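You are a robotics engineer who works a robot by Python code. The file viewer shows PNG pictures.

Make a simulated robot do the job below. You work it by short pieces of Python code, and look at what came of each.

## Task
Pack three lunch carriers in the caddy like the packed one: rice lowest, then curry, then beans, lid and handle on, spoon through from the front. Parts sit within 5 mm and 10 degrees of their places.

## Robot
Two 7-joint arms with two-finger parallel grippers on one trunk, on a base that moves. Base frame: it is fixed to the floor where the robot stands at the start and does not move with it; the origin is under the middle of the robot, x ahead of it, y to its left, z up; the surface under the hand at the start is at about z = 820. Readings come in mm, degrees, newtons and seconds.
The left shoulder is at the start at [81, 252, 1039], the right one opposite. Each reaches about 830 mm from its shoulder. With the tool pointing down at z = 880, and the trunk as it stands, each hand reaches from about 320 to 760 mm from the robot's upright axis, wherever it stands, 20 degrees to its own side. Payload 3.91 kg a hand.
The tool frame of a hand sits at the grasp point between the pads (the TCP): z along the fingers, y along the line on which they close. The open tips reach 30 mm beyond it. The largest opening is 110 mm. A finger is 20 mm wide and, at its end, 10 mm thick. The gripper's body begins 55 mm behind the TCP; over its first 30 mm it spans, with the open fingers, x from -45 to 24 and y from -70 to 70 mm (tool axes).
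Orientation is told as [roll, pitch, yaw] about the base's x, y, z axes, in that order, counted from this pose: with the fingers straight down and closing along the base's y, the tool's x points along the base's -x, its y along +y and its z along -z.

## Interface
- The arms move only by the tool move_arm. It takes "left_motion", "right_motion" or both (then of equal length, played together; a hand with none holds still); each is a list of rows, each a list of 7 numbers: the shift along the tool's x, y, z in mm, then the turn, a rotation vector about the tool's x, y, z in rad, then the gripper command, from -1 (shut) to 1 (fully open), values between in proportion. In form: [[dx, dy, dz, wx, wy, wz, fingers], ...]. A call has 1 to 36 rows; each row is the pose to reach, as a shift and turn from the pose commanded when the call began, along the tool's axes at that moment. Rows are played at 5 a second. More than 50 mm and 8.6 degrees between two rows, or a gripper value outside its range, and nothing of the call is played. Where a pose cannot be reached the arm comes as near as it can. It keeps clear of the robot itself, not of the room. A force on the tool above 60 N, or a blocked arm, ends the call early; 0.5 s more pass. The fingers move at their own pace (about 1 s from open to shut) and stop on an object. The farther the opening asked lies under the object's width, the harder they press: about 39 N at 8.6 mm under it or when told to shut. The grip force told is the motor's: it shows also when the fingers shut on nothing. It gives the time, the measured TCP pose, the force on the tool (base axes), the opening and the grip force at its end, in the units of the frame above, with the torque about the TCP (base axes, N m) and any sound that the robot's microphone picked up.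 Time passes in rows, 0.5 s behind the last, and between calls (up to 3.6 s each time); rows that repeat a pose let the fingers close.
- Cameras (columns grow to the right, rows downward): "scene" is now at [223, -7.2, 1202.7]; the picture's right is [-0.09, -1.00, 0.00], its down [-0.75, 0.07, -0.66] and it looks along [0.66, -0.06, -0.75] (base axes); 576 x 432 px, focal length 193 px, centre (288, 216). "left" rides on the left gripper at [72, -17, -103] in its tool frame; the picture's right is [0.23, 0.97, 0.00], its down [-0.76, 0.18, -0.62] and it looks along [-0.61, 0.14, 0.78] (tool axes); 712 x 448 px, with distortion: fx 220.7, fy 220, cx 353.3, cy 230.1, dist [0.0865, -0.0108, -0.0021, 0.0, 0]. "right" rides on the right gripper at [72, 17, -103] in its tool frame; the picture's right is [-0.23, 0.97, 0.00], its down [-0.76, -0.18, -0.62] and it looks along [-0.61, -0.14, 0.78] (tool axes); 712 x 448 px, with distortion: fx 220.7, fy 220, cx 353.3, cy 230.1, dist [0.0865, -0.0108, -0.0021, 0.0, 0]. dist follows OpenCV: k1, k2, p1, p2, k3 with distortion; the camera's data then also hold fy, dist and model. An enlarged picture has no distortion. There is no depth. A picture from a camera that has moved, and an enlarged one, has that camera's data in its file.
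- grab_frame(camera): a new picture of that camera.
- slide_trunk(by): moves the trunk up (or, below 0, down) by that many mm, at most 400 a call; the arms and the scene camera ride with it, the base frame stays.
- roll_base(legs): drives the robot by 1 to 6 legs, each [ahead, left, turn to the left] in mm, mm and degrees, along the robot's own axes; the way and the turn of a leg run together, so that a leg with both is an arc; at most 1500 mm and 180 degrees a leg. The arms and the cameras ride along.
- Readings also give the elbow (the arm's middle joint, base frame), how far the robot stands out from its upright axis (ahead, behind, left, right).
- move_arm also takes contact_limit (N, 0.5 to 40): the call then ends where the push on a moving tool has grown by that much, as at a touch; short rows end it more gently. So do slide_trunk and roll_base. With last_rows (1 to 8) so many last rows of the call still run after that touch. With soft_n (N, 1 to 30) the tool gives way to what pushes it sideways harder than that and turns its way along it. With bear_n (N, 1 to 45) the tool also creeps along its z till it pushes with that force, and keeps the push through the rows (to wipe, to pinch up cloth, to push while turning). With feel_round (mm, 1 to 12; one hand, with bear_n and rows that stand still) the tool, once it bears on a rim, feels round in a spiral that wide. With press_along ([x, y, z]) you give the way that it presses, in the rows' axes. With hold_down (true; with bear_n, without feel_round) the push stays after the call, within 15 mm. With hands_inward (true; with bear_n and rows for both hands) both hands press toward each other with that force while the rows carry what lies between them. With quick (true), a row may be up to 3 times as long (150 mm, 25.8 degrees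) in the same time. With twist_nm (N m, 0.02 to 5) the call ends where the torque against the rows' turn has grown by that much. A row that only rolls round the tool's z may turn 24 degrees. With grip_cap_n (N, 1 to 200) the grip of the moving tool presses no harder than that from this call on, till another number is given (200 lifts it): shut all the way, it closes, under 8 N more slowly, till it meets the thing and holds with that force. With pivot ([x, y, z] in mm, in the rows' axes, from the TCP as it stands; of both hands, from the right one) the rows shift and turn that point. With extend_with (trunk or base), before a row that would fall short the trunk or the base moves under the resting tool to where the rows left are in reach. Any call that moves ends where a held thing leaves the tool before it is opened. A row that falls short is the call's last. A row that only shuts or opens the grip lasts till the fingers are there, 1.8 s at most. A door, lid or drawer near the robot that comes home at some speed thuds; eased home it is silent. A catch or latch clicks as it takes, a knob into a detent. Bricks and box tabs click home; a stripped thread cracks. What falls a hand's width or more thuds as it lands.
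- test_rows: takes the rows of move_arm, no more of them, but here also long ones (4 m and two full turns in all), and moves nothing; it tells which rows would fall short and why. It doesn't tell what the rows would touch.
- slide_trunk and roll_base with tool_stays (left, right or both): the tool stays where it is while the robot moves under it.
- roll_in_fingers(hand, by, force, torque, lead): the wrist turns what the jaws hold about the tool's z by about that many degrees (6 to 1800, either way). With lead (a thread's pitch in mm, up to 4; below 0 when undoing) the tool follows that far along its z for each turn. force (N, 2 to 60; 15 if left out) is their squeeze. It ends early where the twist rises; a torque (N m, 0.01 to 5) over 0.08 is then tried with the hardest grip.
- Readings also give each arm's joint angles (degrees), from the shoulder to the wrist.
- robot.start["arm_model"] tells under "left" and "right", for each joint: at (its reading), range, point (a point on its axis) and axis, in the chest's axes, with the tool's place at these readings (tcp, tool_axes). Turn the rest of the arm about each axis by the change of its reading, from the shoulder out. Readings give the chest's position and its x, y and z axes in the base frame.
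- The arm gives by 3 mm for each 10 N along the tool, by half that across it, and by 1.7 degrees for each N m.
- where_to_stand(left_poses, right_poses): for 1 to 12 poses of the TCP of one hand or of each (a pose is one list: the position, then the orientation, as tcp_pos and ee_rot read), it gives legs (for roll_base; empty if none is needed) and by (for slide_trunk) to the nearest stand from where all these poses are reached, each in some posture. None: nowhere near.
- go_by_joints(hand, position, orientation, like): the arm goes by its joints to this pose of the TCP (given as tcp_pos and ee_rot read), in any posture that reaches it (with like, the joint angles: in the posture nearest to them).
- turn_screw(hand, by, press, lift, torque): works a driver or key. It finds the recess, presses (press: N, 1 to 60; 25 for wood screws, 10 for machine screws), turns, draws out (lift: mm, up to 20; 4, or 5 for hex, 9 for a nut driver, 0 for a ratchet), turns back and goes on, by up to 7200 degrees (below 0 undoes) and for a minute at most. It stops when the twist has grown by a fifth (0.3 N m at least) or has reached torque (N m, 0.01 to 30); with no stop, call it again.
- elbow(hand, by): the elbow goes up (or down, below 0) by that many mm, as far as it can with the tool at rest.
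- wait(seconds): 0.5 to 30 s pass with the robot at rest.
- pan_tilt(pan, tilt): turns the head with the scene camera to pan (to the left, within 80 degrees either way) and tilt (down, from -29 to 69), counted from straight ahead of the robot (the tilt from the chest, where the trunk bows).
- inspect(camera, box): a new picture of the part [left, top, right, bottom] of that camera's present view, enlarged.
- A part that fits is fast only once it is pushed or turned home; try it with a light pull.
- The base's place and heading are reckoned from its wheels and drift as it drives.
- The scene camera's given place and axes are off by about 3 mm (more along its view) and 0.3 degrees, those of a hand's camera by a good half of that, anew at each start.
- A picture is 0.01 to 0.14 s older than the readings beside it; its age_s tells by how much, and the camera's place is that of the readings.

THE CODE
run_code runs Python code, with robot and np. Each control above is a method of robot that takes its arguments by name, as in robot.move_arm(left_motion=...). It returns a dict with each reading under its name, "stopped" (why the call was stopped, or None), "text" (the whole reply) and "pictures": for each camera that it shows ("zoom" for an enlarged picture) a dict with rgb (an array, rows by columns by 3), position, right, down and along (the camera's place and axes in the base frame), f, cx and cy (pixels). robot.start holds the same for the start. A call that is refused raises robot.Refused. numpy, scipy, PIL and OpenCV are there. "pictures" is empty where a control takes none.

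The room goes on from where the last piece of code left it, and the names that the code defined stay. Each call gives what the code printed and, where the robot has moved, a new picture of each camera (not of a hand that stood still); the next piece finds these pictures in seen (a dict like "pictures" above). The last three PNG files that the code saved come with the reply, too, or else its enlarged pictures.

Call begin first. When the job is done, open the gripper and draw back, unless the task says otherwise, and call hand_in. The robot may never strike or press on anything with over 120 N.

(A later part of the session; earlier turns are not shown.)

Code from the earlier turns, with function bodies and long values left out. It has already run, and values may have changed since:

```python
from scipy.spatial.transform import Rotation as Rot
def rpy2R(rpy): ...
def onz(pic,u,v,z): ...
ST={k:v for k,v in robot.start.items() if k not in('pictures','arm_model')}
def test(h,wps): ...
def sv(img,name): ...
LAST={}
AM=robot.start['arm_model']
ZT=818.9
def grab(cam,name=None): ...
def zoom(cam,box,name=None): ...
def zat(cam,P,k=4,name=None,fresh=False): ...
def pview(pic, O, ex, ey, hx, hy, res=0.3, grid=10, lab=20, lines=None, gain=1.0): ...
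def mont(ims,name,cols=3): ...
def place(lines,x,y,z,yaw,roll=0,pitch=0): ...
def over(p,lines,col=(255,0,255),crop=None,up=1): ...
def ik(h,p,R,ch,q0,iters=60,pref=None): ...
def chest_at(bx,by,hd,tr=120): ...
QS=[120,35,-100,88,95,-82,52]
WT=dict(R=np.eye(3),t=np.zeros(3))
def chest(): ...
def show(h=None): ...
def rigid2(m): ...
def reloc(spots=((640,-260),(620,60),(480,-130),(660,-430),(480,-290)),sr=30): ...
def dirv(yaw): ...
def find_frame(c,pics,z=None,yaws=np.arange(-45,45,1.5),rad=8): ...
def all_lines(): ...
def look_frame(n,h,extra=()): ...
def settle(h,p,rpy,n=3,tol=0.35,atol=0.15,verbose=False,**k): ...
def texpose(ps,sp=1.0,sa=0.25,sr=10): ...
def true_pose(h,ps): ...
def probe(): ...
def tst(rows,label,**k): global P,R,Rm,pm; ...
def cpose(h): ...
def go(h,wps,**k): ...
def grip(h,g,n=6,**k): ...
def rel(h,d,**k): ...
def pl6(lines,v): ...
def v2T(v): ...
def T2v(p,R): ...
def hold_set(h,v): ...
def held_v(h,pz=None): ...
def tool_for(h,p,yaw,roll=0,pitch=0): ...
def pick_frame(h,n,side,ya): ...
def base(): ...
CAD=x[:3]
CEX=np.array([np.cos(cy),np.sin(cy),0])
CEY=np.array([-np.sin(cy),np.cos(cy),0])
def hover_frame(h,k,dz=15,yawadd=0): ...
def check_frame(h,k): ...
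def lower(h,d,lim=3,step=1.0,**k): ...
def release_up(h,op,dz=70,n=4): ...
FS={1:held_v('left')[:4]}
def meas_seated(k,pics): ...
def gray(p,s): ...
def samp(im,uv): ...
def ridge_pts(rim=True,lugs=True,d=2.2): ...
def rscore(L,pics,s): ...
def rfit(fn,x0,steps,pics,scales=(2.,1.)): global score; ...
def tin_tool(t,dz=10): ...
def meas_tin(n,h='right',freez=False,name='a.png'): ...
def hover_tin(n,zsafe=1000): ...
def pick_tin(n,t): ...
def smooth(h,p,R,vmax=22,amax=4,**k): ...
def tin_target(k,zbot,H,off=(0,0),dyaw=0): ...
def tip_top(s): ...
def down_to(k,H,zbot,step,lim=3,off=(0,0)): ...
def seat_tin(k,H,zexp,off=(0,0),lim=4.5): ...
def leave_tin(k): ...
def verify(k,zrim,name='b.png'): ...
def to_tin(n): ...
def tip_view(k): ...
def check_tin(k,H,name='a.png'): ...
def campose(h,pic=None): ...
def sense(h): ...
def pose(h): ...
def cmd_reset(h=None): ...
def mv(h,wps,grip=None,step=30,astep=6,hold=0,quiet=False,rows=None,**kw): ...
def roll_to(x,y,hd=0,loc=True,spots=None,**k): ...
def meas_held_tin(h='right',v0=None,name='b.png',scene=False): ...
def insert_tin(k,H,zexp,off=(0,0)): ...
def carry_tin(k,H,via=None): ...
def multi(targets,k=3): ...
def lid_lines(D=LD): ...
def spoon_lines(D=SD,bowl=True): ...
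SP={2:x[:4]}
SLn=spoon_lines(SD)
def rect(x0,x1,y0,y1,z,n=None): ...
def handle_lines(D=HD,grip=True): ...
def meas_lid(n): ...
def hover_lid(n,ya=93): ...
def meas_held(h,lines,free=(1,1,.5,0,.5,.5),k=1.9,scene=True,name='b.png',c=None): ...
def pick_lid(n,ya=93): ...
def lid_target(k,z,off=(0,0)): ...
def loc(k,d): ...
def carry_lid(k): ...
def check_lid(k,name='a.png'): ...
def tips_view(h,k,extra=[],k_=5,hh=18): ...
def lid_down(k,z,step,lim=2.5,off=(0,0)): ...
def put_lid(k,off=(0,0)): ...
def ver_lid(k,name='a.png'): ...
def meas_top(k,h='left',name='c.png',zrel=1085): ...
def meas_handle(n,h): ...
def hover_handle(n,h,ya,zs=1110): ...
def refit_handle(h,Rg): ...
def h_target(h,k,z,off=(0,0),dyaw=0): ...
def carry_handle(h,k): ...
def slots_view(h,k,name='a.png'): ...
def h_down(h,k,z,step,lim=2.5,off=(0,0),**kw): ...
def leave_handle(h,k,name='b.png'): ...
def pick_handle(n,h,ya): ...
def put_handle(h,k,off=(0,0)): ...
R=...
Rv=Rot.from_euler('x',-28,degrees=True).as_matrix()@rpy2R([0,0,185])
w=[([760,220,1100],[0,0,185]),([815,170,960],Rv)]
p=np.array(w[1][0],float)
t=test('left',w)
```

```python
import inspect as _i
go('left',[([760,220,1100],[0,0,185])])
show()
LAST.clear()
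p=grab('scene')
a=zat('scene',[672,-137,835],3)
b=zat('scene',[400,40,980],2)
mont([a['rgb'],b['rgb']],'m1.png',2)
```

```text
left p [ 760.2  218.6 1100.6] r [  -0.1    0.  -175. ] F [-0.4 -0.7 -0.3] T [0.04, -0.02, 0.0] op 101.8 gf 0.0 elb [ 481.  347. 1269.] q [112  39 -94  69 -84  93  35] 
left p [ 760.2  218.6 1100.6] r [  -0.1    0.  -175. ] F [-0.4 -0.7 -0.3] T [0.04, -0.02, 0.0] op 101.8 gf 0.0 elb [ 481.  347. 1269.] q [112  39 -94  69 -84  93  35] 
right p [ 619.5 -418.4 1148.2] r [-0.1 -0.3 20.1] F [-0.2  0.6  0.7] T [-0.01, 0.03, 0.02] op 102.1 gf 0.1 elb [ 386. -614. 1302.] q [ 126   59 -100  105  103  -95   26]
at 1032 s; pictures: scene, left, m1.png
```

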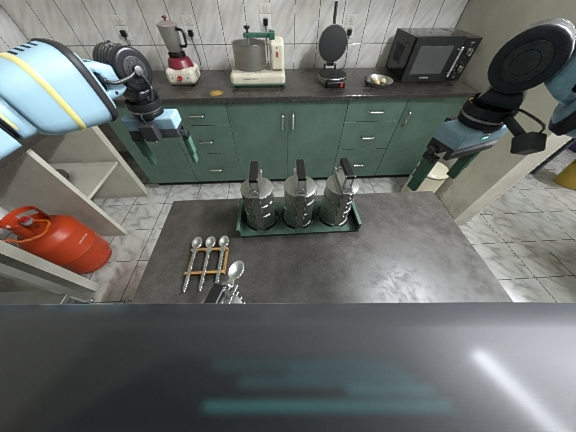

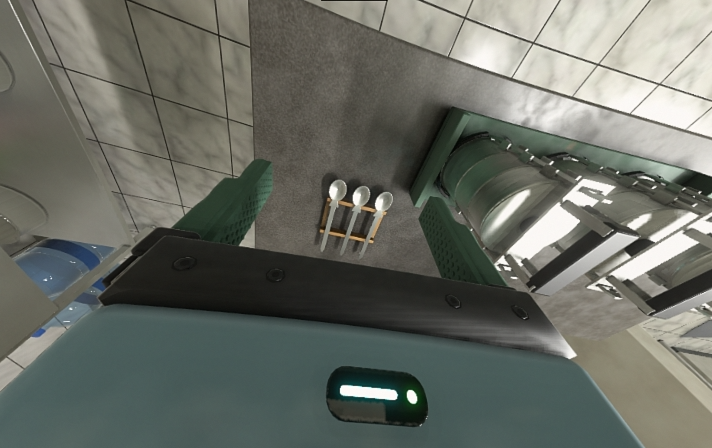

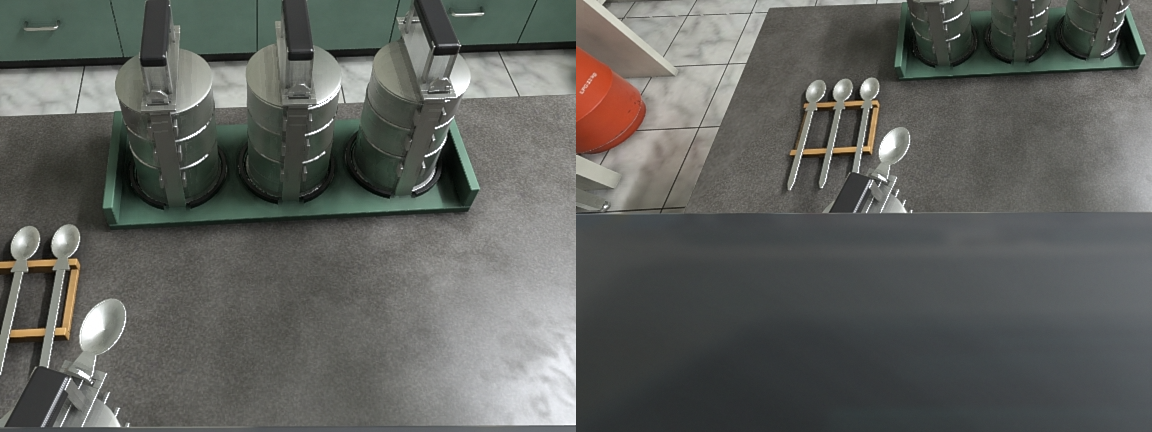

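```python
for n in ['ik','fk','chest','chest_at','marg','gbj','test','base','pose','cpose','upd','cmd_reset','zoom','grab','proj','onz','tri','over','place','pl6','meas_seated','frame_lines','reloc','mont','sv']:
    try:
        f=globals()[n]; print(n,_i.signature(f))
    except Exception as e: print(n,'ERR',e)
r=robot.wait(seconds=0.5); print(r['text'])
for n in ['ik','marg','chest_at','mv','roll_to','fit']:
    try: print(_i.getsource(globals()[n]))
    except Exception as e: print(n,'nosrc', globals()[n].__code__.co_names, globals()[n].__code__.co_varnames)
print(WT)
```

```text
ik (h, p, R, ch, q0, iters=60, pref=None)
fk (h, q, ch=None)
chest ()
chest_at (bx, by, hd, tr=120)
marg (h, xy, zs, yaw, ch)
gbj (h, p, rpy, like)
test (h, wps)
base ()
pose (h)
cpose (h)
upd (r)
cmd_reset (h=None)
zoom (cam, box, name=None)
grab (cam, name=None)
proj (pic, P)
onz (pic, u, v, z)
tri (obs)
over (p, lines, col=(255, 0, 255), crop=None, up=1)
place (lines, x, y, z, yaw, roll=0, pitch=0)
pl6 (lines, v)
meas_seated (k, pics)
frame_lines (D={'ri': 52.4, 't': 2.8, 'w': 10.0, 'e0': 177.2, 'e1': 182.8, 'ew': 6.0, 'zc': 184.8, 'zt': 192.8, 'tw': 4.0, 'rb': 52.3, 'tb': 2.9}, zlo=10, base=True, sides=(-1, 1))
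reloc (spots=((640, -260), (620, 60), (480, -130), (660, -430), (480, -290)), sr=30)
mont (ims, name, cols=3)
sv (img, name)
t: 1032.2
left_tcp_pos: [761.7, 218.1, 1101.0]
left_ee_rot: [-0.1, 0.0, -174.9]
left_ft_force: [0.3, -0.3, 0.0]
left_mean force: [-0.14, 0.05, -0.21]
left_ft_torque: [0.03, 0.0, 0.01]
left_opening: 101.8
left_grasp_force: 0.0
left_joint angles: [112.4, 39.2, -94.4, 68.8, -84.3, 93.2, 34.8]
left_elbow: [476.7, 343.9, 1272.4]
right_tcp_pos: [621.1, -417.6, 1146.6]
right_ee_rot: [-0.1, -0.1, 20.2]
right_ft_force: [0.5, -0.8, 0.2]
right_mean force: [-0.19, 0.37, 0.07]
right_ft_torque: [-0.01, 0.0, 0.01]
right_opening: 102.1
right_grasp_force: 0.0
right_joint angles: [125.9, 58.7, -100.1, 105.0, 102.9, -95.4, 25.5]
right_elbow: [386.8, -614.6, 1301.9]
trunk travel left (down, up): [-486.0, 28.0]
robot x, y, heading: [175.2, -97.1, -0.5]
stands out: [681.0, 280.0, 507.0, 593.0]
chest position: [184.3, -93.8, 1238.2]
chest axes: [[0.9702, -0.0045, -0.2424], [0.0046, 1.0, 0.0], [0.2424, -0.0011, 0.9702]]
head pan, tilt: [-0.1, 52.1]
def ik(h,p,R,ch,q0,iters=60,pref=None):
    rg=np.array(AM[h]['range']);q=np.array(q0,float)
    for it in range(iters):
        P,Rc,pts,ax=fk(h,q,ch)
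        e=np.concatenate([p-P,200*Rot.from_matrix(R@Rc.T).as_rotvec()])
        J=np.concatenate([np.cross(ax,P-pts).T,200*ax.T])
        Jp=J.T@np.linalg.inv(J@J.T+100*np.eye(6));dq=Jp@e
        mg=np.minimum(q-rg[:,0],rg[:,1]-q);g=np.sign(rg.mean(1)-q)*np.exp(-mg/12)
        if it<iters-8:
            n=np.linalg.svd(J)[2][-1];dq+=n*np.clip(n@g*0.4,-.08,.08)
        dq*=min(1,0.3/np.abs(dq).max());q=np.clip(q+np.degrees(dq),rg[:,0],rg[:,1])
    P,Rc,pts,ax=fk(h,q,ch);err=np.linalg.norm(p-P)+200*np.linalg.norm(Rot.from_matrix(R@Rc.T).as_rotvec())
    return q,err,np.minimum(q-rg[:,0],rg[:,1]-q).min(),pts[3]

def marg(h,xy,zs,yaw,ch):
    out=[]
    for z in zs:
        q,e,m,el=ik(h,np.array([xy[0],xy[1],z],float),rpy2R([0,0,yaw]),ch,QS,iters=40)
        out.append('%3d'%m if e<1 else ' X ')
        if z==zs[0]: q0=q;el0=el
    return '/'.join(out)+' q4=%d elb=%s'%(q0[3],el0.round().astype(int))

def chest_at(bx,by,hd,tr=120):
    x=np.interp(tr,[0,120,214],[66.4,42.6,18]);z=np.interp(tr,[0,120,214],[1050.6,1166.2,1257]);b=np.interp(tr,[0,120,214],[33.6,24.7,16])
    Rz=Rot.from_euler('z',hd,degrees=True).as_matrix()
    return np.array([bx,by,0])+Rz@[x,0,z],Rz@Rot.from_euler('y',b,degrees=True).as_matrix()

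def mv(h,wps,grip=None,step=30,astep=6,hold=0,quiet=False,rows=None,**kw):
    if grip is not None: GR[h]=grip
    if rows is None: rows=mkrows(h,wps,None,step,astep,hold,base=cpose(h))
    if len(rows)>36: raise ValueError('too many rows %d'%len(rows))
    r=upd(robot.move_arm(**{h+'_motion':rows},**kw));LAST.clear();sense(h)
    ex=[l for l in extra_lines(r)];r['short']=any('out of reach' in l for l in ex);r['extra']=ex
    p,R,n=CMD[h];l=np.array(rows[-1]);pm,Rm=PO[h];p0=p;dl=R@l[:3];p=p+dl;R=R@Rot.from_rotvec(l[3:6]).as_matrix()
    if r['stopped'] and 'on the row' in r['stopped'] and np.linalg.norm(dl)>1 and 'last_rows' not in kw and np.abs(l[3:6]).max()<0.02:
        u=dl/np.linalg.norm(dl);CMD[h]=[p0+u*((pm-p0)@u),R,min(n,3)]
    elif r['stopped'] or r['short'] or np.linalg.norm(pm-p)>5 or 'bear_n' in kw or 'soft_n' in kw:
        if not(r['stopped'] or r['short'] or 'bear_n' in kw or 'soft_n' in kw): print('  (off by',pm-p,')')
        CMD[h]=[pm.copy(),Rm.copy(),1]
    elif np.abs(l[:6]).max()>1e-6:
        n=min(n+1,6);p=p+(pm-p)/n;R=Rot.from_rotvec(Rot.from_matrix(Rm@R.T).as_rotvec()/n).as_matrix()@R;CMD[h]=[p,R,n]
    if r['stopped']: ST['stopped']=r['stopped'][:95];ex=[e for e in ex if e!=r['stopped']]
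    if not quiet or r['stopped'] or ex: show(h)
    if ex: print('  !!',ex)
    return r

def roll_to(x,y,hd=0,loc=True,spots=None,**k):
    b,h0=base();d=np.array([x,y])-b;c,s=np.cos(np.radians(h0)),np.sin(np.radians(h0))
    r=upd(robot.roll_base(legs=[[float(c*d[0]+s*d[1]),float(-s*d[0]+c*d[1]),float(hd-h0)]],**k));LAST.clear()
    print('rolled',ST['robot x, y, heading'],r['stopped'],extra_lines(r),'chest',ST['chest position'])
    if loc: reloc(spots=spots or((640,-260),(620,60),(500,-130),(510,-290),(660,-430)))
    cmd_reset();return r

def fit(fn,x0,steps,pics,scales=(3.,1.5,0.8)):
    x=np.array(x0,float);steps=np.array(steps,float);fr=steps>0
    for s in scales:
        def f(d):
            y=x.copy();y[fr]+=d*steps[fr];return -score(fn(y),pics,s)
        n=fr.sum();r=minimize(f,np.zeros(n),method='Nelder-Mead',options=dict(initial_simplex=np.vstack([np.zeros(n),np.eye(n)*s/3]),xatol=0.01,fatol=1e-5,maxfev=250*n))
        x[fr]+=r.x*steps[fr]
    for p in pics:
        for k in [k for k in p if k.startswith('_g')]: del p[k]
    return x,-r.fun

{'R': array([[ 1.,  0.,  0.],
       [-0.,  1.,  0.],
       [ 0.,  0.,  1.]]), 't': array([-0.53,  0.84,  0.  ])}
at 1032 s; pictures: scene
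```

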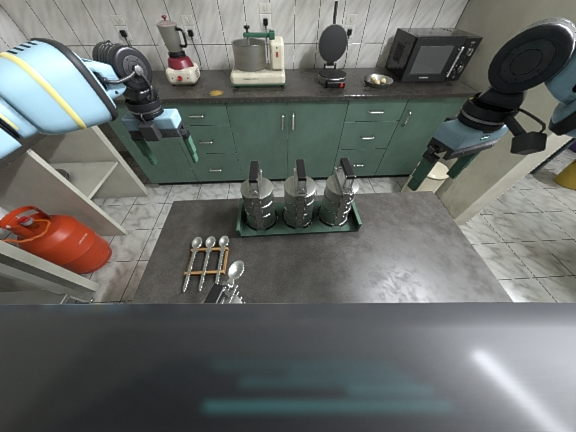

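```python
print(QS, AM['left']['range'], AM['right']['range'])
print(len(SLn)); 
for l in SLn: print(np.round(np.array(l)[[0,-1]],1).tolist(), len(l))
```

```text
[120, 35, -100, 88, 95, -82, 52] [[-66.0, 170.0], [-23.0, 147.0], [-147.0, 147.0], [2.0, 144.0], [-164.0, 164.0], [-115.0, 115.0], [-172.0, 172.0]] [[-66.0, 170.0], [-23.0, 147.0], [-147.0, 147.0], [2.0, 144.0], [-164.0, 164.0], [-115.0, 115.0], [-172.0, 172.0]]
10
[[0.0, -4.4, 0.0], [117.5, -4.4, 0.0]] 30
[[117.5, -4.4, 0.0], [126.5, -1.5, 0.0]] 8
[[0.0, -9.4, 0.0], [-15.2, -5.3, 0.0]] 8
[[0.0, -9.4, 0.0], [0.0, -4.4, 0.0]] 5
[[0.0, 4.4, 0.0], [117.5, 4.4, 0.0]] 30
[[117.5, 4.4, 0.0], [126.5, 1.5, 0.0]] 8
[[0.0, 9.4, 0.0], [-15.2, 5.3, 0.0]] 8
[[0.0, 9.4, 0.0], [0.0, 4.4, 0.0]] 5
[[126.5, -1.5, 0.0], [126.5, 1.5, 0.0]] 6
[[-14.9, 5.3, 0.4], [-14.9, -5.3, 0.4]] 49
at 1032 s; pictures: none, as the robot has not moved
```

```python
qL=np.array(ST['left_joint angles']);qR=np.array(ST['right_joint angles']);print(qL,qR)
print(rpy2R([0,-15,0])[:,2])
def chx(bx,by,hd,tr=185):
    # chest as actually read now (185) or by the table
    if tr==185:
        Rz=Rot.from_euler('z',hd,degrees=True).as_matrix()
        return np.array([bx,by,0])+Rz@[9.1,3.3,1238.2],Rz@Rot.from_euler('y',14,degrees=True).as_matrix()
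    return chest_at(bx,by,hd,tr)
q0=np.array([112,39,-94,69,-84,93,-147.])
for tr in (185,120):
  for bx,hd in ((235,0),(260,0),(235,-15),(235,-25)):
    for tilt in (0,10,20):
        ch=chx(bx,-300,hd,tr);out=[];q=q0
        for x in (830,900,970,990):
            q,e,m,el=ik('left',np.array([x,10,1037.]),rpy2R([0,-tilt,3]),ch,q,iters=50)
            out.append(('m%3d q4=%3d'%(m,q[3])) if e<1 else '  X  (%3d) '%e)
        print(tr,bx,hd,tilt,' | '.join(out),q.round())
```

```text
[112.4  39.2 -94.5  68.9 -84.4  93.2  34.8] [ 125.9   58.7 -100.1  105.   102.9  -95.4   25.5]
[ 0.26  0.   -0.97]
185 235 0 0 m 23 q4= 66 | m  2 q4= 23 |   X  ( 80)  |   X  (100)  [ 104.   16.  -95.   23.  -85.   83. -164.]
185 235 0 10 m 30 q4= 77 | m 16 q4= 49 |   X  ( 52)  |   X  ( 74)  [ 103.   14.  -94.   19.  -88.   76. -164.]
185 235 0 20 m 37 q4= 87 | m 25 q4= 64 |   X  ( 10)  |   X  ( 38)  [ 102.   14.  -92.   19.  -91.   67. -166.]
185 260 0 0 m 28 q4= 75 | m 13 q4= 45 |   X  ( 49)  |   X  ( 71)  [ 105.   17.  -97.   27.  -84.   81. -165.]
185 260 0 10 m 34 q4= 85 | m 22 q4= 61 |   X  ( 30)  |   X  ( 48)  [ 103.    7.  -92.    6.  -88.   78. -172.]
185 260 0 20 m 41 q4= 94 | m 30 q4= 73 | m 13 q4= 42 | m  3 q4= 23 [ 103.   16.  -93.   23.  -92.   68. -169.]
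185 235 -15 0 m 29 q4= 86 | m 20 q4= 63 |   X  ( 19)  |   X  ( 40)  [ 104.   30.  -92.   19.  -88.   88. -167.]
185 235 -15 10 m 35 q4= 95 | m 27 q4= 75 | m 12 q4= 46 | m  5 q4= 31 [ 104.   36.  -93.   32.  -89.   79. -167.]
185 235 -15 20 m 40 q4=103 | m 34 q4= 85 | m 22 q4= 61 | m 17 q4= 52 [ 105.   47.  -95.   53.  -95.   68. -154.]
185 235 -25 0 m 26 q4= 96 | m 25 q4= 76 | m 11 q4= 48 | m  5 q4= 35 [ 105.   50.  -96.   35.  -86.   88. -167.]
185 235 -25 10 m 33 q4=105 | m 30 q4= 86 | m 19 q4= 63 | m 15 q4= 55 [ 106.   60.  -95.   55.  -91.   78. -156.]
185 235 -25 20 m 31 q4=112 | m 36 q4= 95 | m 27 q4= 75 | m 23 q4= 68 [ 103.   67.  -92.   68. -100.   70. -148.]
120 235 0 0 m 24 q4= 75 | m 13 q4= 46 |   X  ( 56)  |   X  ( 76)  [ 122.   14.  -96.   19.  -83.   92. -165.]
120 235 0 10 m 30 q4= 86 | m 22 q4= 62 |   X  ( 23)  |   X  ( 41)  [ 120.    9.  -93.    8.  -87.   84. -172.]
120 235 0 20 m 35 q4= 95 | m 29 q4= 74 | m 13 q4= 44 | m  5 q4= 29 [ 121.   19.  -93.   29.  -91.   75. -166.]
120 260 0 0 m 25 q4= 83 | m 19 q4= 59 |   X  ( 18)  |   X  ( 44)  [ 122.   17.  -96.   25.  -84.   92. -165.]
120 260 0 10 m 29 q4= 93 | m 26 q4= 72 | m 10 q4= 39 |   X  (  5)  [ 121.   13.  -92.   16.  -89.   86. -172.]
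120 260 0 20 m 34 q4=101 | m 33 q4= 82 | m 20 q4= 57 | m 15 q4= 47 [ 122.   28.  -94.   48.  -93.   75. -156.]
120 235 -15 0 m 19 q4= 93 | m 22 q4= 72 | m  8 q4= 41 |   X  (  4)  [ 123.   32.  -97.   21.  -85.   95. -172.]
120 235 -15 10 m 24 q4=101 | m 27 q4= 83 | m 17 q4= 58 | m 12 q4= 49 [ 125.   46.  -97.   49.  -88.   85. -159.]
120 235 -15 20 m 29 q4=109 | m 32 q4= 92 | m 24 q4= 71 | m 21 q4= 64 [ 123.   53.  -94.   64.  -96.   77. -151.]
120 235 -25 0 m 13 q4=101 | m 16 q4= 82 | m 15 q4= 58 | m 10 q4= 49 [ 129.   58. -102.   49.  -84.   95. -162.]
120 235 -25 10 m 20 q4=109 | m 22 q4= 92 | m 21 q4= 71 | m 17 q4= 64 [ 126.   66.  -95.   64.  -92.   88. -154.]
120 235 -25 20 m 27 q4=116 | m 29 q4=100 | m 26 q4= 82 | m 23 q4= 75 [ 120.   72.  -86.   76. -101.   81. -148.]
at 1032 s; pictures: none, as the robot has not moved
```

```python
robot.pan_tilt(pan=-70,tilt=62);LAST.clear();a=grab('scene');sv(a['rgb'],'r1.png')
wps=[([420,-620,1150],[0,0,40]),([230,-740,1080],[0,0,60])]
print(test('right',wps))
```

```text
every row is in reach
at 1034 s; pictures: scene, r1.png
```

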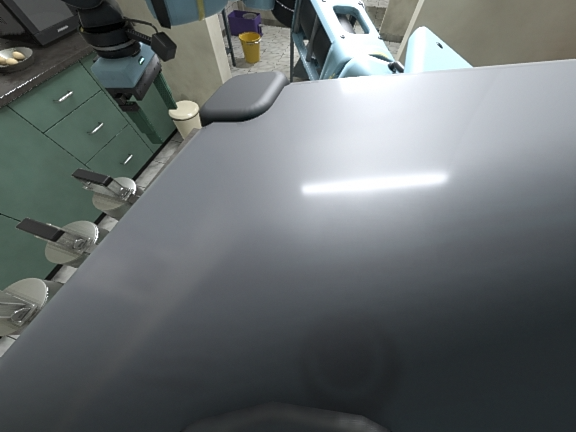

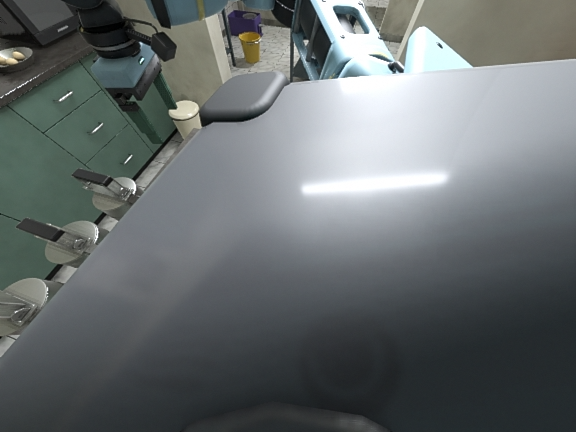

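```python
robot.pan_tilt(pan=-60,tilt=20);LAST.clear();a=grab('scene');sv(a['rgb'],'r1.png')
print(a['position'])
robot.pan_tilt(pan=0,tilt=45);LAST.clear()
```

```text
[ 268.9  -173.02 1454.95]
at 1037 s; pictures: scene, r1.png
```

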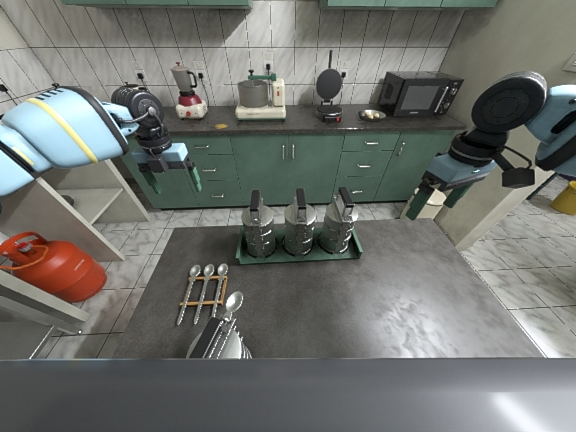

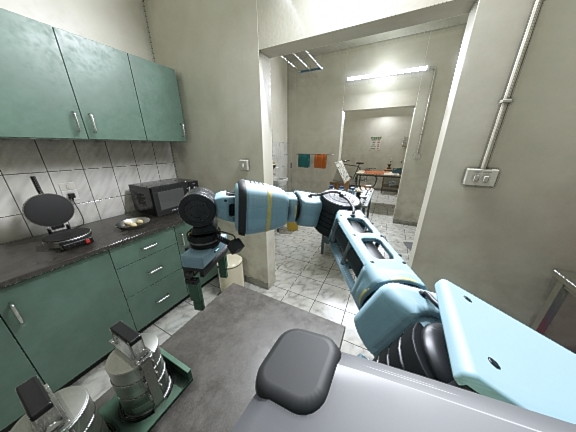

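```python
cmd_reset()
wps=[([420,-620,1150],[0,0,40]),([200,-700,1080],[0,0,80])]
print(test('right',wps))
go('right',wps)
p,R=cpose('right')
R2=Rot.from_euler('x',25,degrees=True).as_matrix()@rpy2R([0,0,85])
print(R2[:,2]);print(test('right',[([170,-650,1000],R2)]))
a=grab('right');print(a['position'],a['along'])
```

```text
every row is in reach
right p [ 200.1 -697.6 1082.9] r [ 0.2 -0.2 79.8] F [0.  0.3 0.2] T [-0.04, 0.02, 0.02] op 102.1 gf 0.1 elb [ -57. -549. 1206.] q [ 111  147  -82  124   92 -103 -103] 
[ 0.    0.42 -0.91]
right hand would fall short: row 1 (row 1: joint 2, 6 at its end (1 is at the shoulder); short by 79.0 mm and 20.0 degrees; another posture of the arm reaches the last pose; with extend_with the robot looks for a place from which the rows are in reach)
[ 170.55 -765.73 1184.09] [ 0.25  0.57 -0.78]
at 1041 s; pictures: scene, right
```

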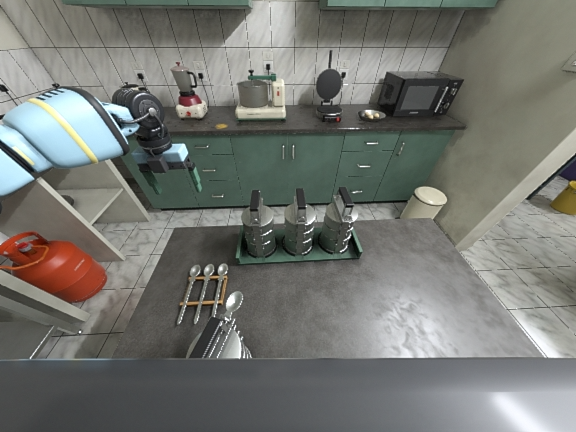

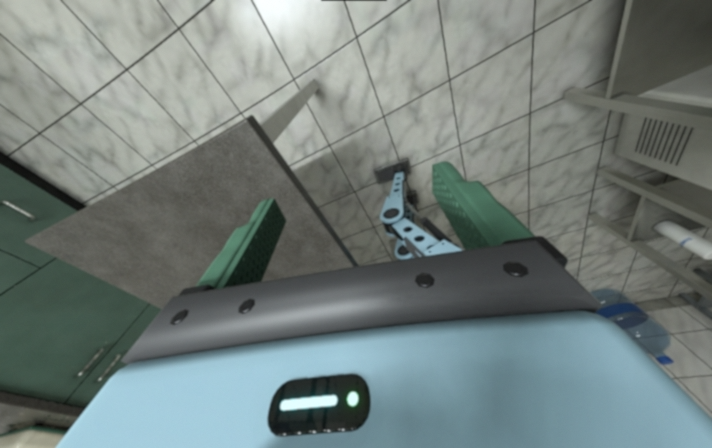

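```python
z=zoom('right',[320,140,480,270]);
b,h0=base()
yl=b[1]-150
im=pview(z,np.array([200,yl,500.]),np.array([-1.,0,0]),np.array([0,0,1.]),400,520,res=1.2,grid=50,lab=100)
print(type(im));
L=[np.array([[x,yl,zz] for zz in np.linspace(0,1000,20)]) for x in (175,275,375)]+[np.array([[x,yl,zz] for x in np.linspace(0,450,20)]) for zz in (400,600,790)]
o=over(z,L);sv(o,'r2.png')
full=grab('right');print('leg foot',onz(full,316,86,0),'corner',onz(full,252,117,ZT),'edge',onz(full,355,264,ZT))
```

```text
<class 'numpy.ndarray'>
leg foot [ 372.82 -708.09    0.  ] corner [ 337.82 -750.81  818.9 ] edge [ 323.29 -399.31  818.9 ]
at 1041 s; pictures: r2.png
```

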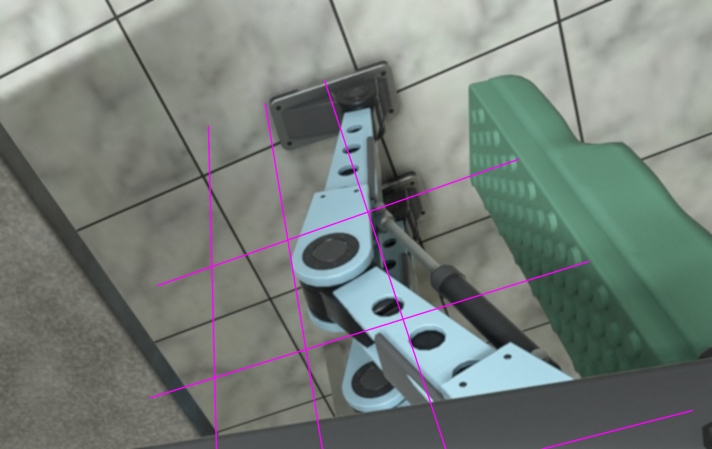

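```python
def Rlook(az,dep,up=True,roll=0):
    # tool z at azimuth az, depression dep; camera (tool +x) on top if up
    a,d=np.radians([az,dep]);z=np.array([np.cos(a)*np.cos(d),np.sin(a)*np.cos(d),-np.sin(d)])
    x=np.array([0,0,1.])-z*z[2];x/=np.linalg.norm(x)
    if not up: x=-x
    R=np.c_[x,np.cross(z,x),z]
    return R@Rot.from_euler('z',roll,degrees=True).as_matrix()
for p,R in (([260,-760,950],Rlook(80,65)),([300,-720,1000],Rlook(80,65)),([300,-800,980],Rlook(70,65)),([350,-750,1000],Rlook(90,65))):
    print(p,test('right',[(p,R)])[:150])
```

```text
[260, -760, 950] every row is in reach
[300, -720, 1000] every row is in reach
[300, -800, 980] right hand would fall short: row 1, 2 (row 1: joint 7 at its end (1 is at the shoulder); short by 23.0 mm and 22.0 degrees; another posture of the arm
[350, -750, 1000] every row is in reach
at 1041 s; pictures: scene
```

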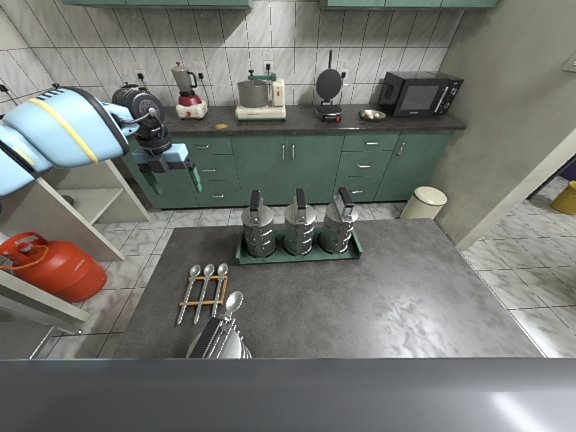

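```python
for p,R in (([280,-700,950],Rlook(85,50,False)),([330,-650,950],Rlook(90,50,False)),([350,-600,950],Rlook(100,50,False)),([380,-600,930],Rlook(110,45,False))):
    print(p,test('right',[([330,-700,1050],[0,0,85]),(p,R)])[:150])
```

```text
[280, -700, 950] every row is in reach
[330, -650, 950] every row is in reach
[350, -600, 950] every row is in reach
[380, -600, 930] every row is in reach
at 1041 s; pictures: scene
```

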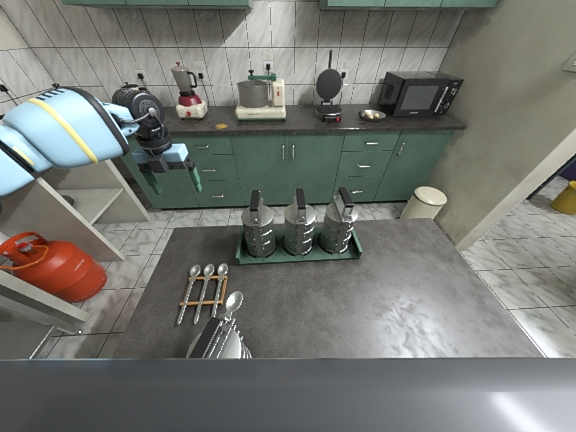

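```python
go('right',[([330,-700,1050],[0,0,85]),([330,-650,960],Rlook(90,50,False))])
a=grab('right');print(a['position'])
b,h0=base();yl=b[1]-130
L=[np.array([[x,yl,zz] for zz in np.linspace(400,1200,20)]) for x in (175,225,275,325)]+[np.array([[x,yl,zz] for x in np.linspace(0,450,20)]) for zz in (700,790,820,1050)]
sv(over(a,L,up=2),'r2.png')
```

```text
right p [ 329.3 -651.5  959.9] r [ -0.1 -40.1  90. ] F [ 0.9 -0.3 -0.9] T [0.01, -0.01, 0.01] op 102.1 gf 0.1 elb [  64. -648. 1195.] q [ 114  120 -116   98  120  -90 -115] 
[ 311.67 -771.69  991.26]
at 1044 s; pictures: scene, right, r2.png
```

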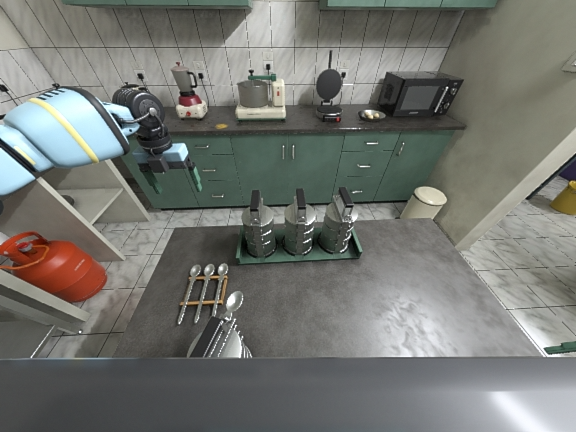

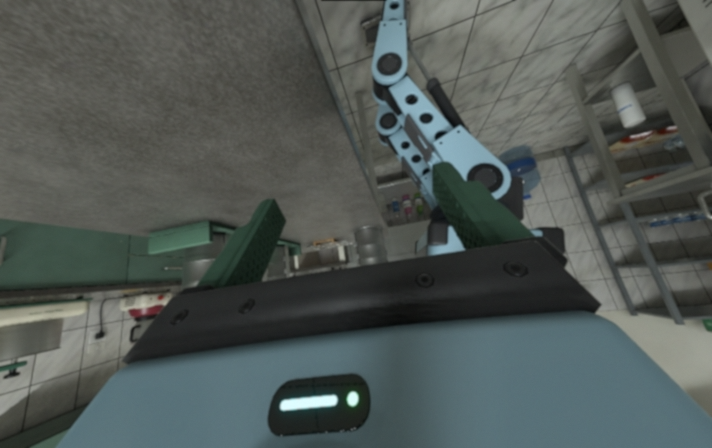

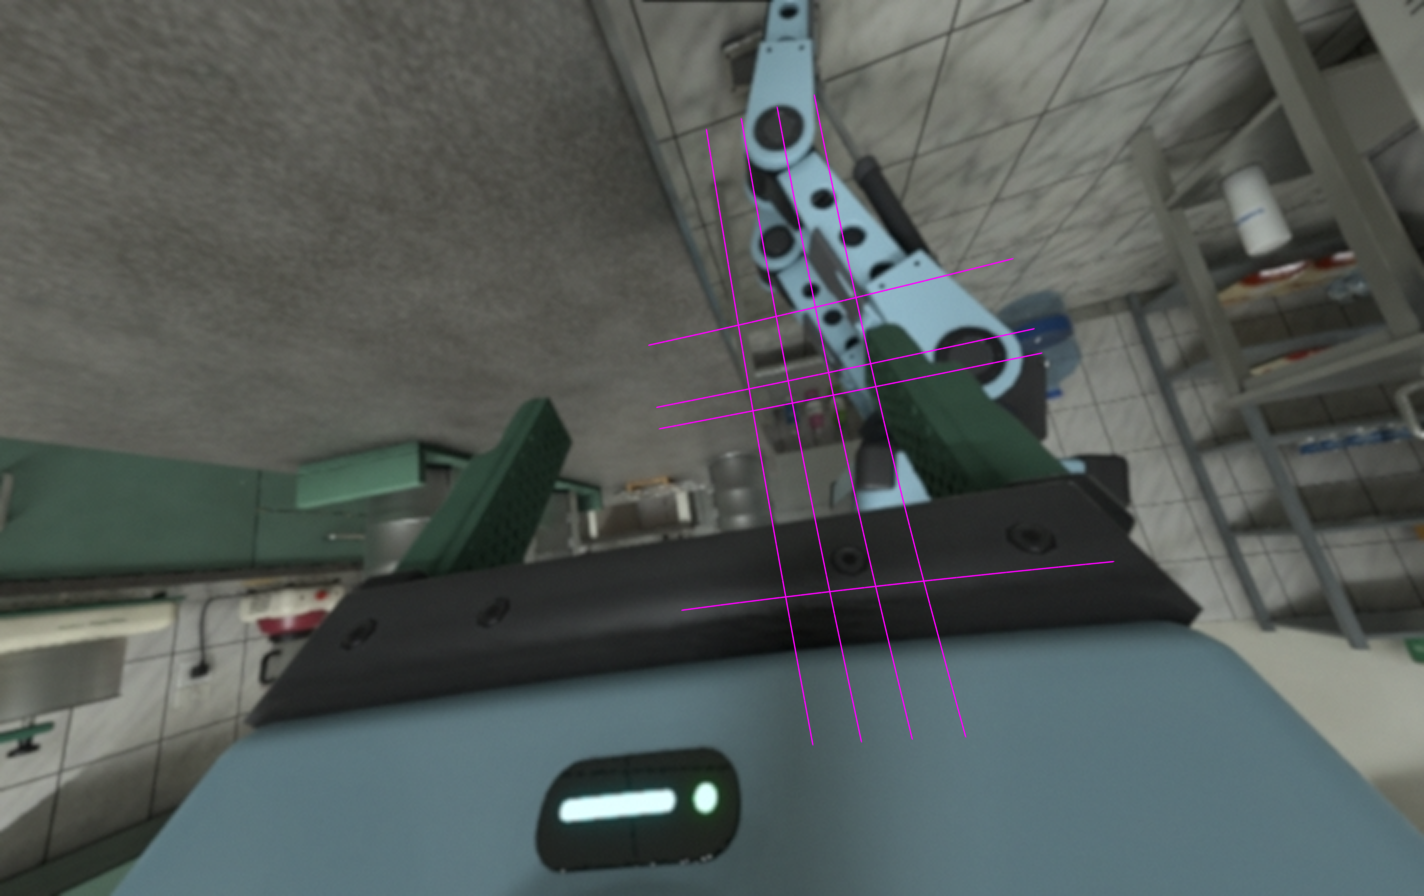

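```python
a=grab('scene');print('wall foot',onz(a,460,248,0),'bin',onz(a,425,215,300))
go('right',[([330,-700,1060],[0,0,85]),([480,-540,1150],[0,0,40])])
go('left',[([640,230,1180],[0,0,185])])
robot.pan_tilt(pan=15,tilt=45);LAST.clear()
roll_to(195,-370,-15,loc=False)
roll_to(238,-370,-15,spots=((640,-260),(620,60),(520,-130),(540,-330),(660,-430)))
show()
```

```text
wall foot [ 1319.9  -1650.93     0.  ] bin [ 1438.76 -1244.58   300.  ]
right p [ 479.2 -539.2 1147.1] r [ 0.1  0.5 39.9] F [-1.1  0.3 -0.4] T [0.01, -0.01, -0.01] op 102.1 gf 0.0 elb [ 223. -679. 1246.] q [ 105   91  -71  124  102 -107   -5] 
left p [ 639.1  231.4 1177.2] r [  -0.     0.1 -175. ] F [-1.1  0.1 -0.3] T [-0.01, -0.03, -0.01] op 101.8 gf 0.1 elb [ 404.  417. 1301.] q [123  56 -92  99 -78 102  49] 
rolled [162.2, -370.2, -14.9] None [] chest [167.6, -373.9, 1237.3]
rolled [232.8, -374.0, -15.0] None [] chest [242.2, -374.7, 1237.2]
reloc n [10, 18, 2, 36, 36] shift [1.7  0.26] rot -0.02 res 0.12 base [ 233.87 -372.79] -15.03
left p [ 767.1 -176.  1178.6] r [ -0.1  -0.1 170.3] F [-0.6  0.1  0.7] T [0.0, -0.04, -0.02] op 101.8 gf 0.0 elb [ 585.   65. 1300.] q [123  56 -92  99 -78 102  49] 
right p [ 417.  -880.  1148.3] r [-0.1  0.3 25.3] F [ 0.1 -0.2 -0.5] T [0.01, 0.0, -0.02] op 102.1 gf 0.2 elb [ 134. -950. 1242.] q [ 105   91  -71  124  102 -107   -6]
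at 1056 s; pictures: scene, right, left, 1637_zoom.png, 1638_zoom.png, 1639_zoom.png
```

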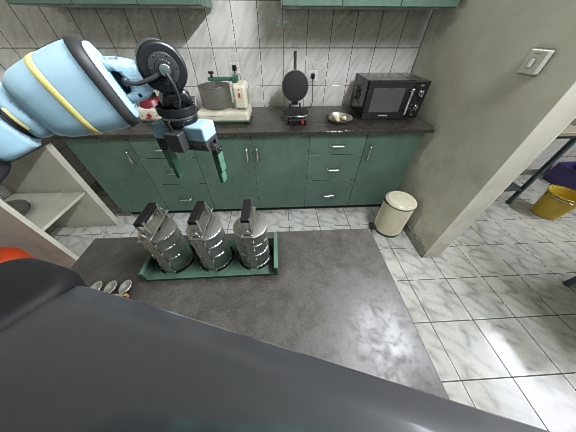

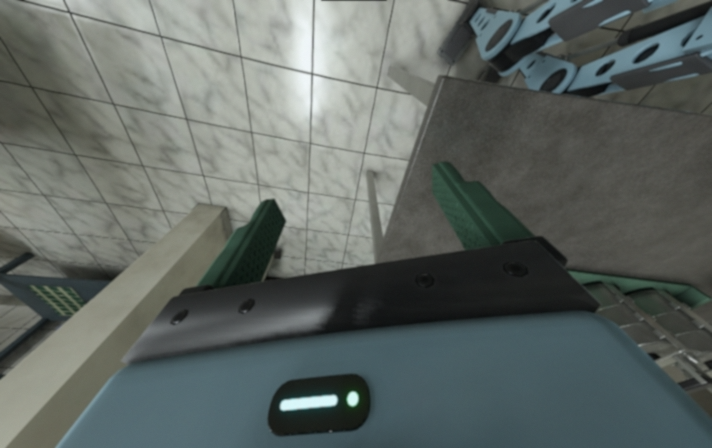

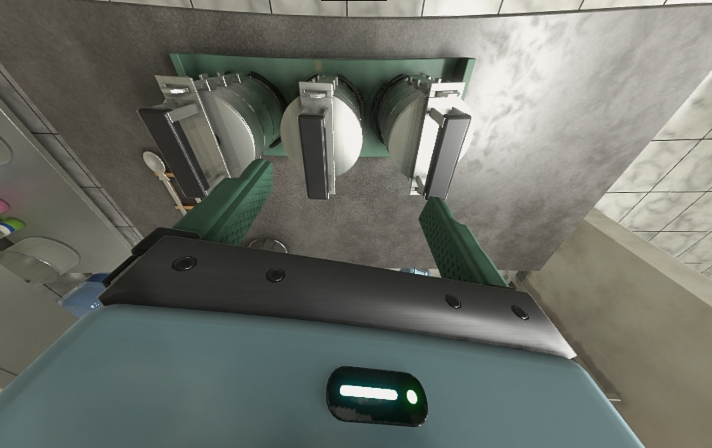

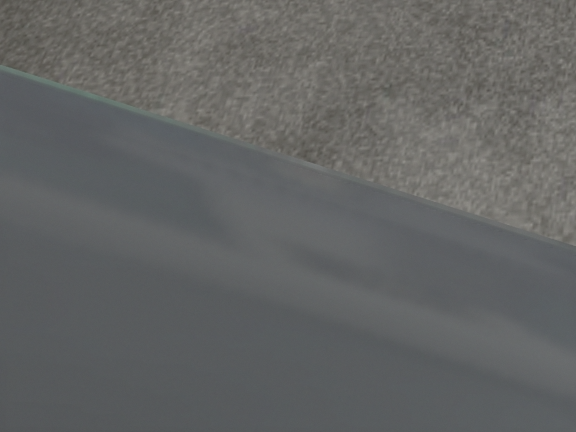

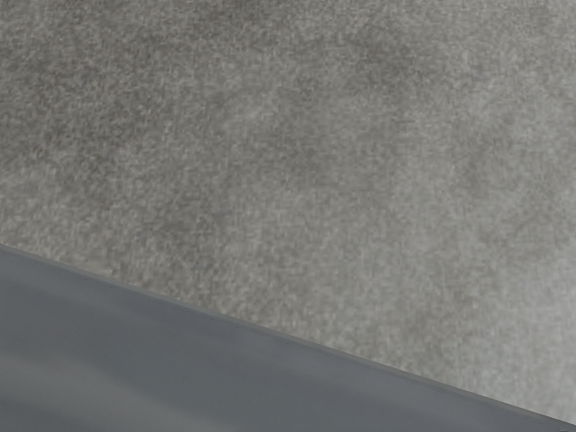

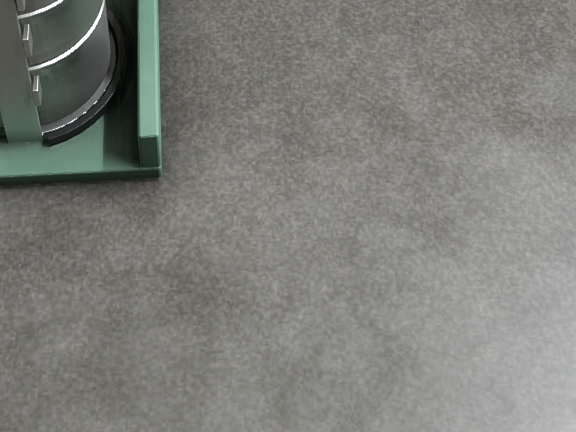

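```python
def Rt(yaw,tilt): return Rot.from_euler('z',yaw,degrees=True).as_matrix()@Rot.from_euler('y',-tilt,degrees=True).as_matrix()@rpy2R([0,0,180])
qL=np.array(ST['left_joint angles']);ch=chest()
for k in (1,2,3):
  for tilt in (5,10,15):
    out=[];q=qL;f=FS[k];u=dirv(f[3]);u=np.r_[u[:2],0]
    for d in (85,160,225,240):
        p=np.r_[f[:2],1033]+u*d
        q,e,m,el=ik('left',p,Rt(f[3],tilt),ch,q,iters=50)
        out.append(('m%3d q4=%3d'%(m,q[3])) if e<1 else '  X  (%3d) '%e)
    t=test('left',[(np.r_[f[:2],1150]+u*200,Rt(f[3],tilt)),(np.r_[f[:2],1033]+u*235,None),(np.r_[f[:2],1033]+u*85,None)])
    print(k,tilt,' | '.join(out),q.round(),el.round(),t[:60])
qR=np.array(ST['right_joint angles'])
for cam in ([840,-560,1030],[800,-560,1030],[760,-560,1030]):
  for az,dep,up in ((60,15,False),(75,15,False),(60,30,False),(60,0,True),(75,0,True),(45,20,False)):
    R=Rlook(az,dep,up);p=np.array(cam)-R@[72,17,-103]
    best=None
    for q0 in (qR,[110,60,-100,90,100,-60,0],[110,60,-100,90,0,60,0],[110,60,-60,90,-90,60,0]):
        q,e,m,el=ik('right',p,R,ch,q0,iters=60)
        if e<1 and (best is None or m>best[0]): best=(m,q.round(),el.round())
    print(cam,az,dep,up,p.round(),best)
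```

```text
1 5 m 32 q4= 88 | m 33 q4= 64 | m 24 q4= 26 |   X  ( 11)  [104.  37. -95.  20. -86.  83.   0.] [ 647.  -38. 1229.] left hand would fall short: row 2 (row 2: the arm is stretch
1 10 m 35 q4= 93 | m 36 q4= 70 | m 37 q4= 40 | m 25 q4= 27 [103.  41. -93.  28. -88.  78.   4.] [ 639.  -15. 1228.] every row is in reach
1 15 m 39 q4= 97 | m 40 q4= 76 | m 41 q4= 50 | m 39 q4= 41 [103.  48. -91.  41. -92.  73.  11.] [ 623.   21. 1226.] every row is in reach
2 5 m 33 q4= 91 | m 34 q4= 67 | m 32 q4= 34 |   X  (  1)  [103.  21. -87.  11. -93.  84.   7.] [ 661. -133. 1227.] every row is in reach
2 10 m 35 q4= 96 | m 37 q4= 73 | m 37 q4= 45 | m 33 q4= 35 [104.  32. -95.  35. -89.  78.  20.] [ 654.  -64. 1232.] every row is in reach
2 15 m 38 q4=100 | m 39 q4= 79 | m 41 q4= 54 | m 41 q4= 46 [104.  38. -94.  46. -94.  74.  27.] [ 646.  -35. 1230.] every row is in reach
3 5 m 34 q4= 84 | m 34 q4= 59 |   X  (  7)  |   X  ( 21)  [103.   6. -95.   5. -86.  83.  17.] [ 652. -214. 1225.] left hand would fall short: row 2 (row 2: the arm is stretch
3 10 m 36 q4= 88 | m 37 q4= 65 | m 28 q4= 30 |   X  (  5)  [103.   7. -92.   7. -91.  79.  18.] [ 653. -211. 1225.] every row is in reach
3 15 m 37 q4= 93 | m 39 q4= 71 | m 40 q4= 43 | m 29 q4= 31 [104.  19. -94.  32. -95.  75.  32.] [ 661. -144. 1228.] every row is in reach
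[840, -560, 1030] 60 15 False [ 914. -466. 1073.] (np.float64(22.135717764757867), array([  96.,   -1., -100.,   29.,   -5.,   44.,   89.]), array([ 523., -673., 1182.]))
[840, -560, 1030] 75 15 False [ 887. -450. 1073.] None
[840, -560, 1030] 60 30 False [ 917. -460. 1041.] None
[840, -560, 1030] 60 0 True [ 877. -462.  958.] None
[840, -560, 1030] 75 0 True [ 850. -456.  958.] None
[840, -560, 1030] 45 20 False [ 938. -486. 1062.] (np.float64(25.050246481179308), array([ 100.,    2., -108.,   39.,   -6.,   24.,  100.]), array([ 522., -692., 1198.]))
[800, -560, 1030] 60 15 False [ 874. -466. 1073.] (np.float64(34.020721247789396), array([ 100.,   11., -105.,   55.,    3.,   30.,   85.]), array([ 507., -741., 1201.]))
[800, -560, 1030] 75 15 False [ 847. -450. 1073.] (np.float64(30.447462460124704), array([  97.,    7., -101.,   46.,   -5.,   50.,   86.]), array([ 513., -721., 1189.]))
[800, -560, 1030] 60 30 False [ 877. -460. 1041.] (np.float64(29.156884326263803), array([ 87.,   6., -73.,  50., 112., -44., -53.]), array([ 507., -712., 1146.]))
[800, -560, 1030] 60 0 True [ 837. -462.  958.] (np.float64(31.445018405099624), array([  68.,    8.,  -70.,   47.,  -18.,   40., -112.]), array([ 460., -714., 1048.]))
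[800, -560, 1030] 75 0 True [ 810. -456.  958.] (np.float64(27.826989676426187), array([  73.,    5.,  -77.,   36.,  -15.,   60., -112.]), array([ 479., -696., 1069.]))
[800, -560, 1030] 45 20 False [ 898. -486. 1062.] (np.float64(35.24875081995715), array([ 86.,  12., -76.,  60., 104., -24., -37.]), array([ 493., -745., 1138.]))
[760, -560, 1030] 60 15 False [ 834. -466. 1073.] (np.float64(40.56929144396934), array([ 80.,  18., -69.,  71., -62.,  33., 124.]), array([ 470., -771., 1112.]))
[760, -560, 1030] 75 15 False [ 807. -450. 1073.] (np.float64(38.882449289686924), array([ 100.,   16., -104.,   65.,   -2.,   40.,   84.]), array([ 496., -767., 1202.]))
[760, -560, 1030] 60 30 False [ 837. -460. 1041.] (np.float64(37.70926760800594), array([ 87.,  15., -78.,  67., 107., -38., -42.]), array([ 488., -758., 1143.]))
[760, -560, 1030] 60 0 True [ 797. -462.  958.] (np.float64(39.03680902302099), array([  64.,   16.,  -69.,   64.,  -22.,   32., -109.]), array([ 428., -751., 1029.]))
[760, -560, 1030] 75 0 True [ 770. -456.  958.] (np.float64(37.83097503347141), array([  69.,   15.,  -76.,   57.,  -18.,   50., -109.]), array([ 447., -748., 1051.]))
[760, -560, 1030] 45 20 False [ 858. -486. 1062.] (np.float64(43.02189719885763), array([ 90.,  20., -87.,  75.,  95., -16., -18.]), array([ 478., -786., 1158.]))
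at 1056 s; pictures: scene
```

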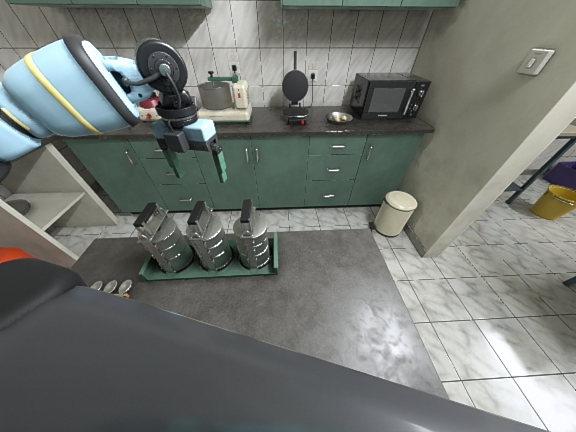

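```python
go('left',[([640,150,1170],[0,0,183])])
go('left',[([600,160,1020],[0,0,183])])
a=grab('left');z=zat('left',[575,160,837],2.5)
L=sum([place(SLn,*SP[n]) for n in (1,2,3)],[])
sv(over(z,L,up=2),'s1.png')
```

```text
left p [ 641.3  152.2 1168.8] r [   0.4   -0.1 -177.2] F [-0.4  0.8  0.2] T [0.01, -0.05, 0.01] op 101.8 gf 0.0 elb [ 369.  197. 1221.] q [122 103 -82 103 -88 116  18] 
left p [ 600.5  158.6 1017.8] r [  -0.2    0.  -177.1] F [-0.1  0.2  0.7] T [0.02, 0.03, 0.0] op 101.8 gf 0.0 elb [ 297.  196. 1228.] q [104 116 -95 113 -92  86  16]
at 1060 s; pictures: scene, left, s1.png
```

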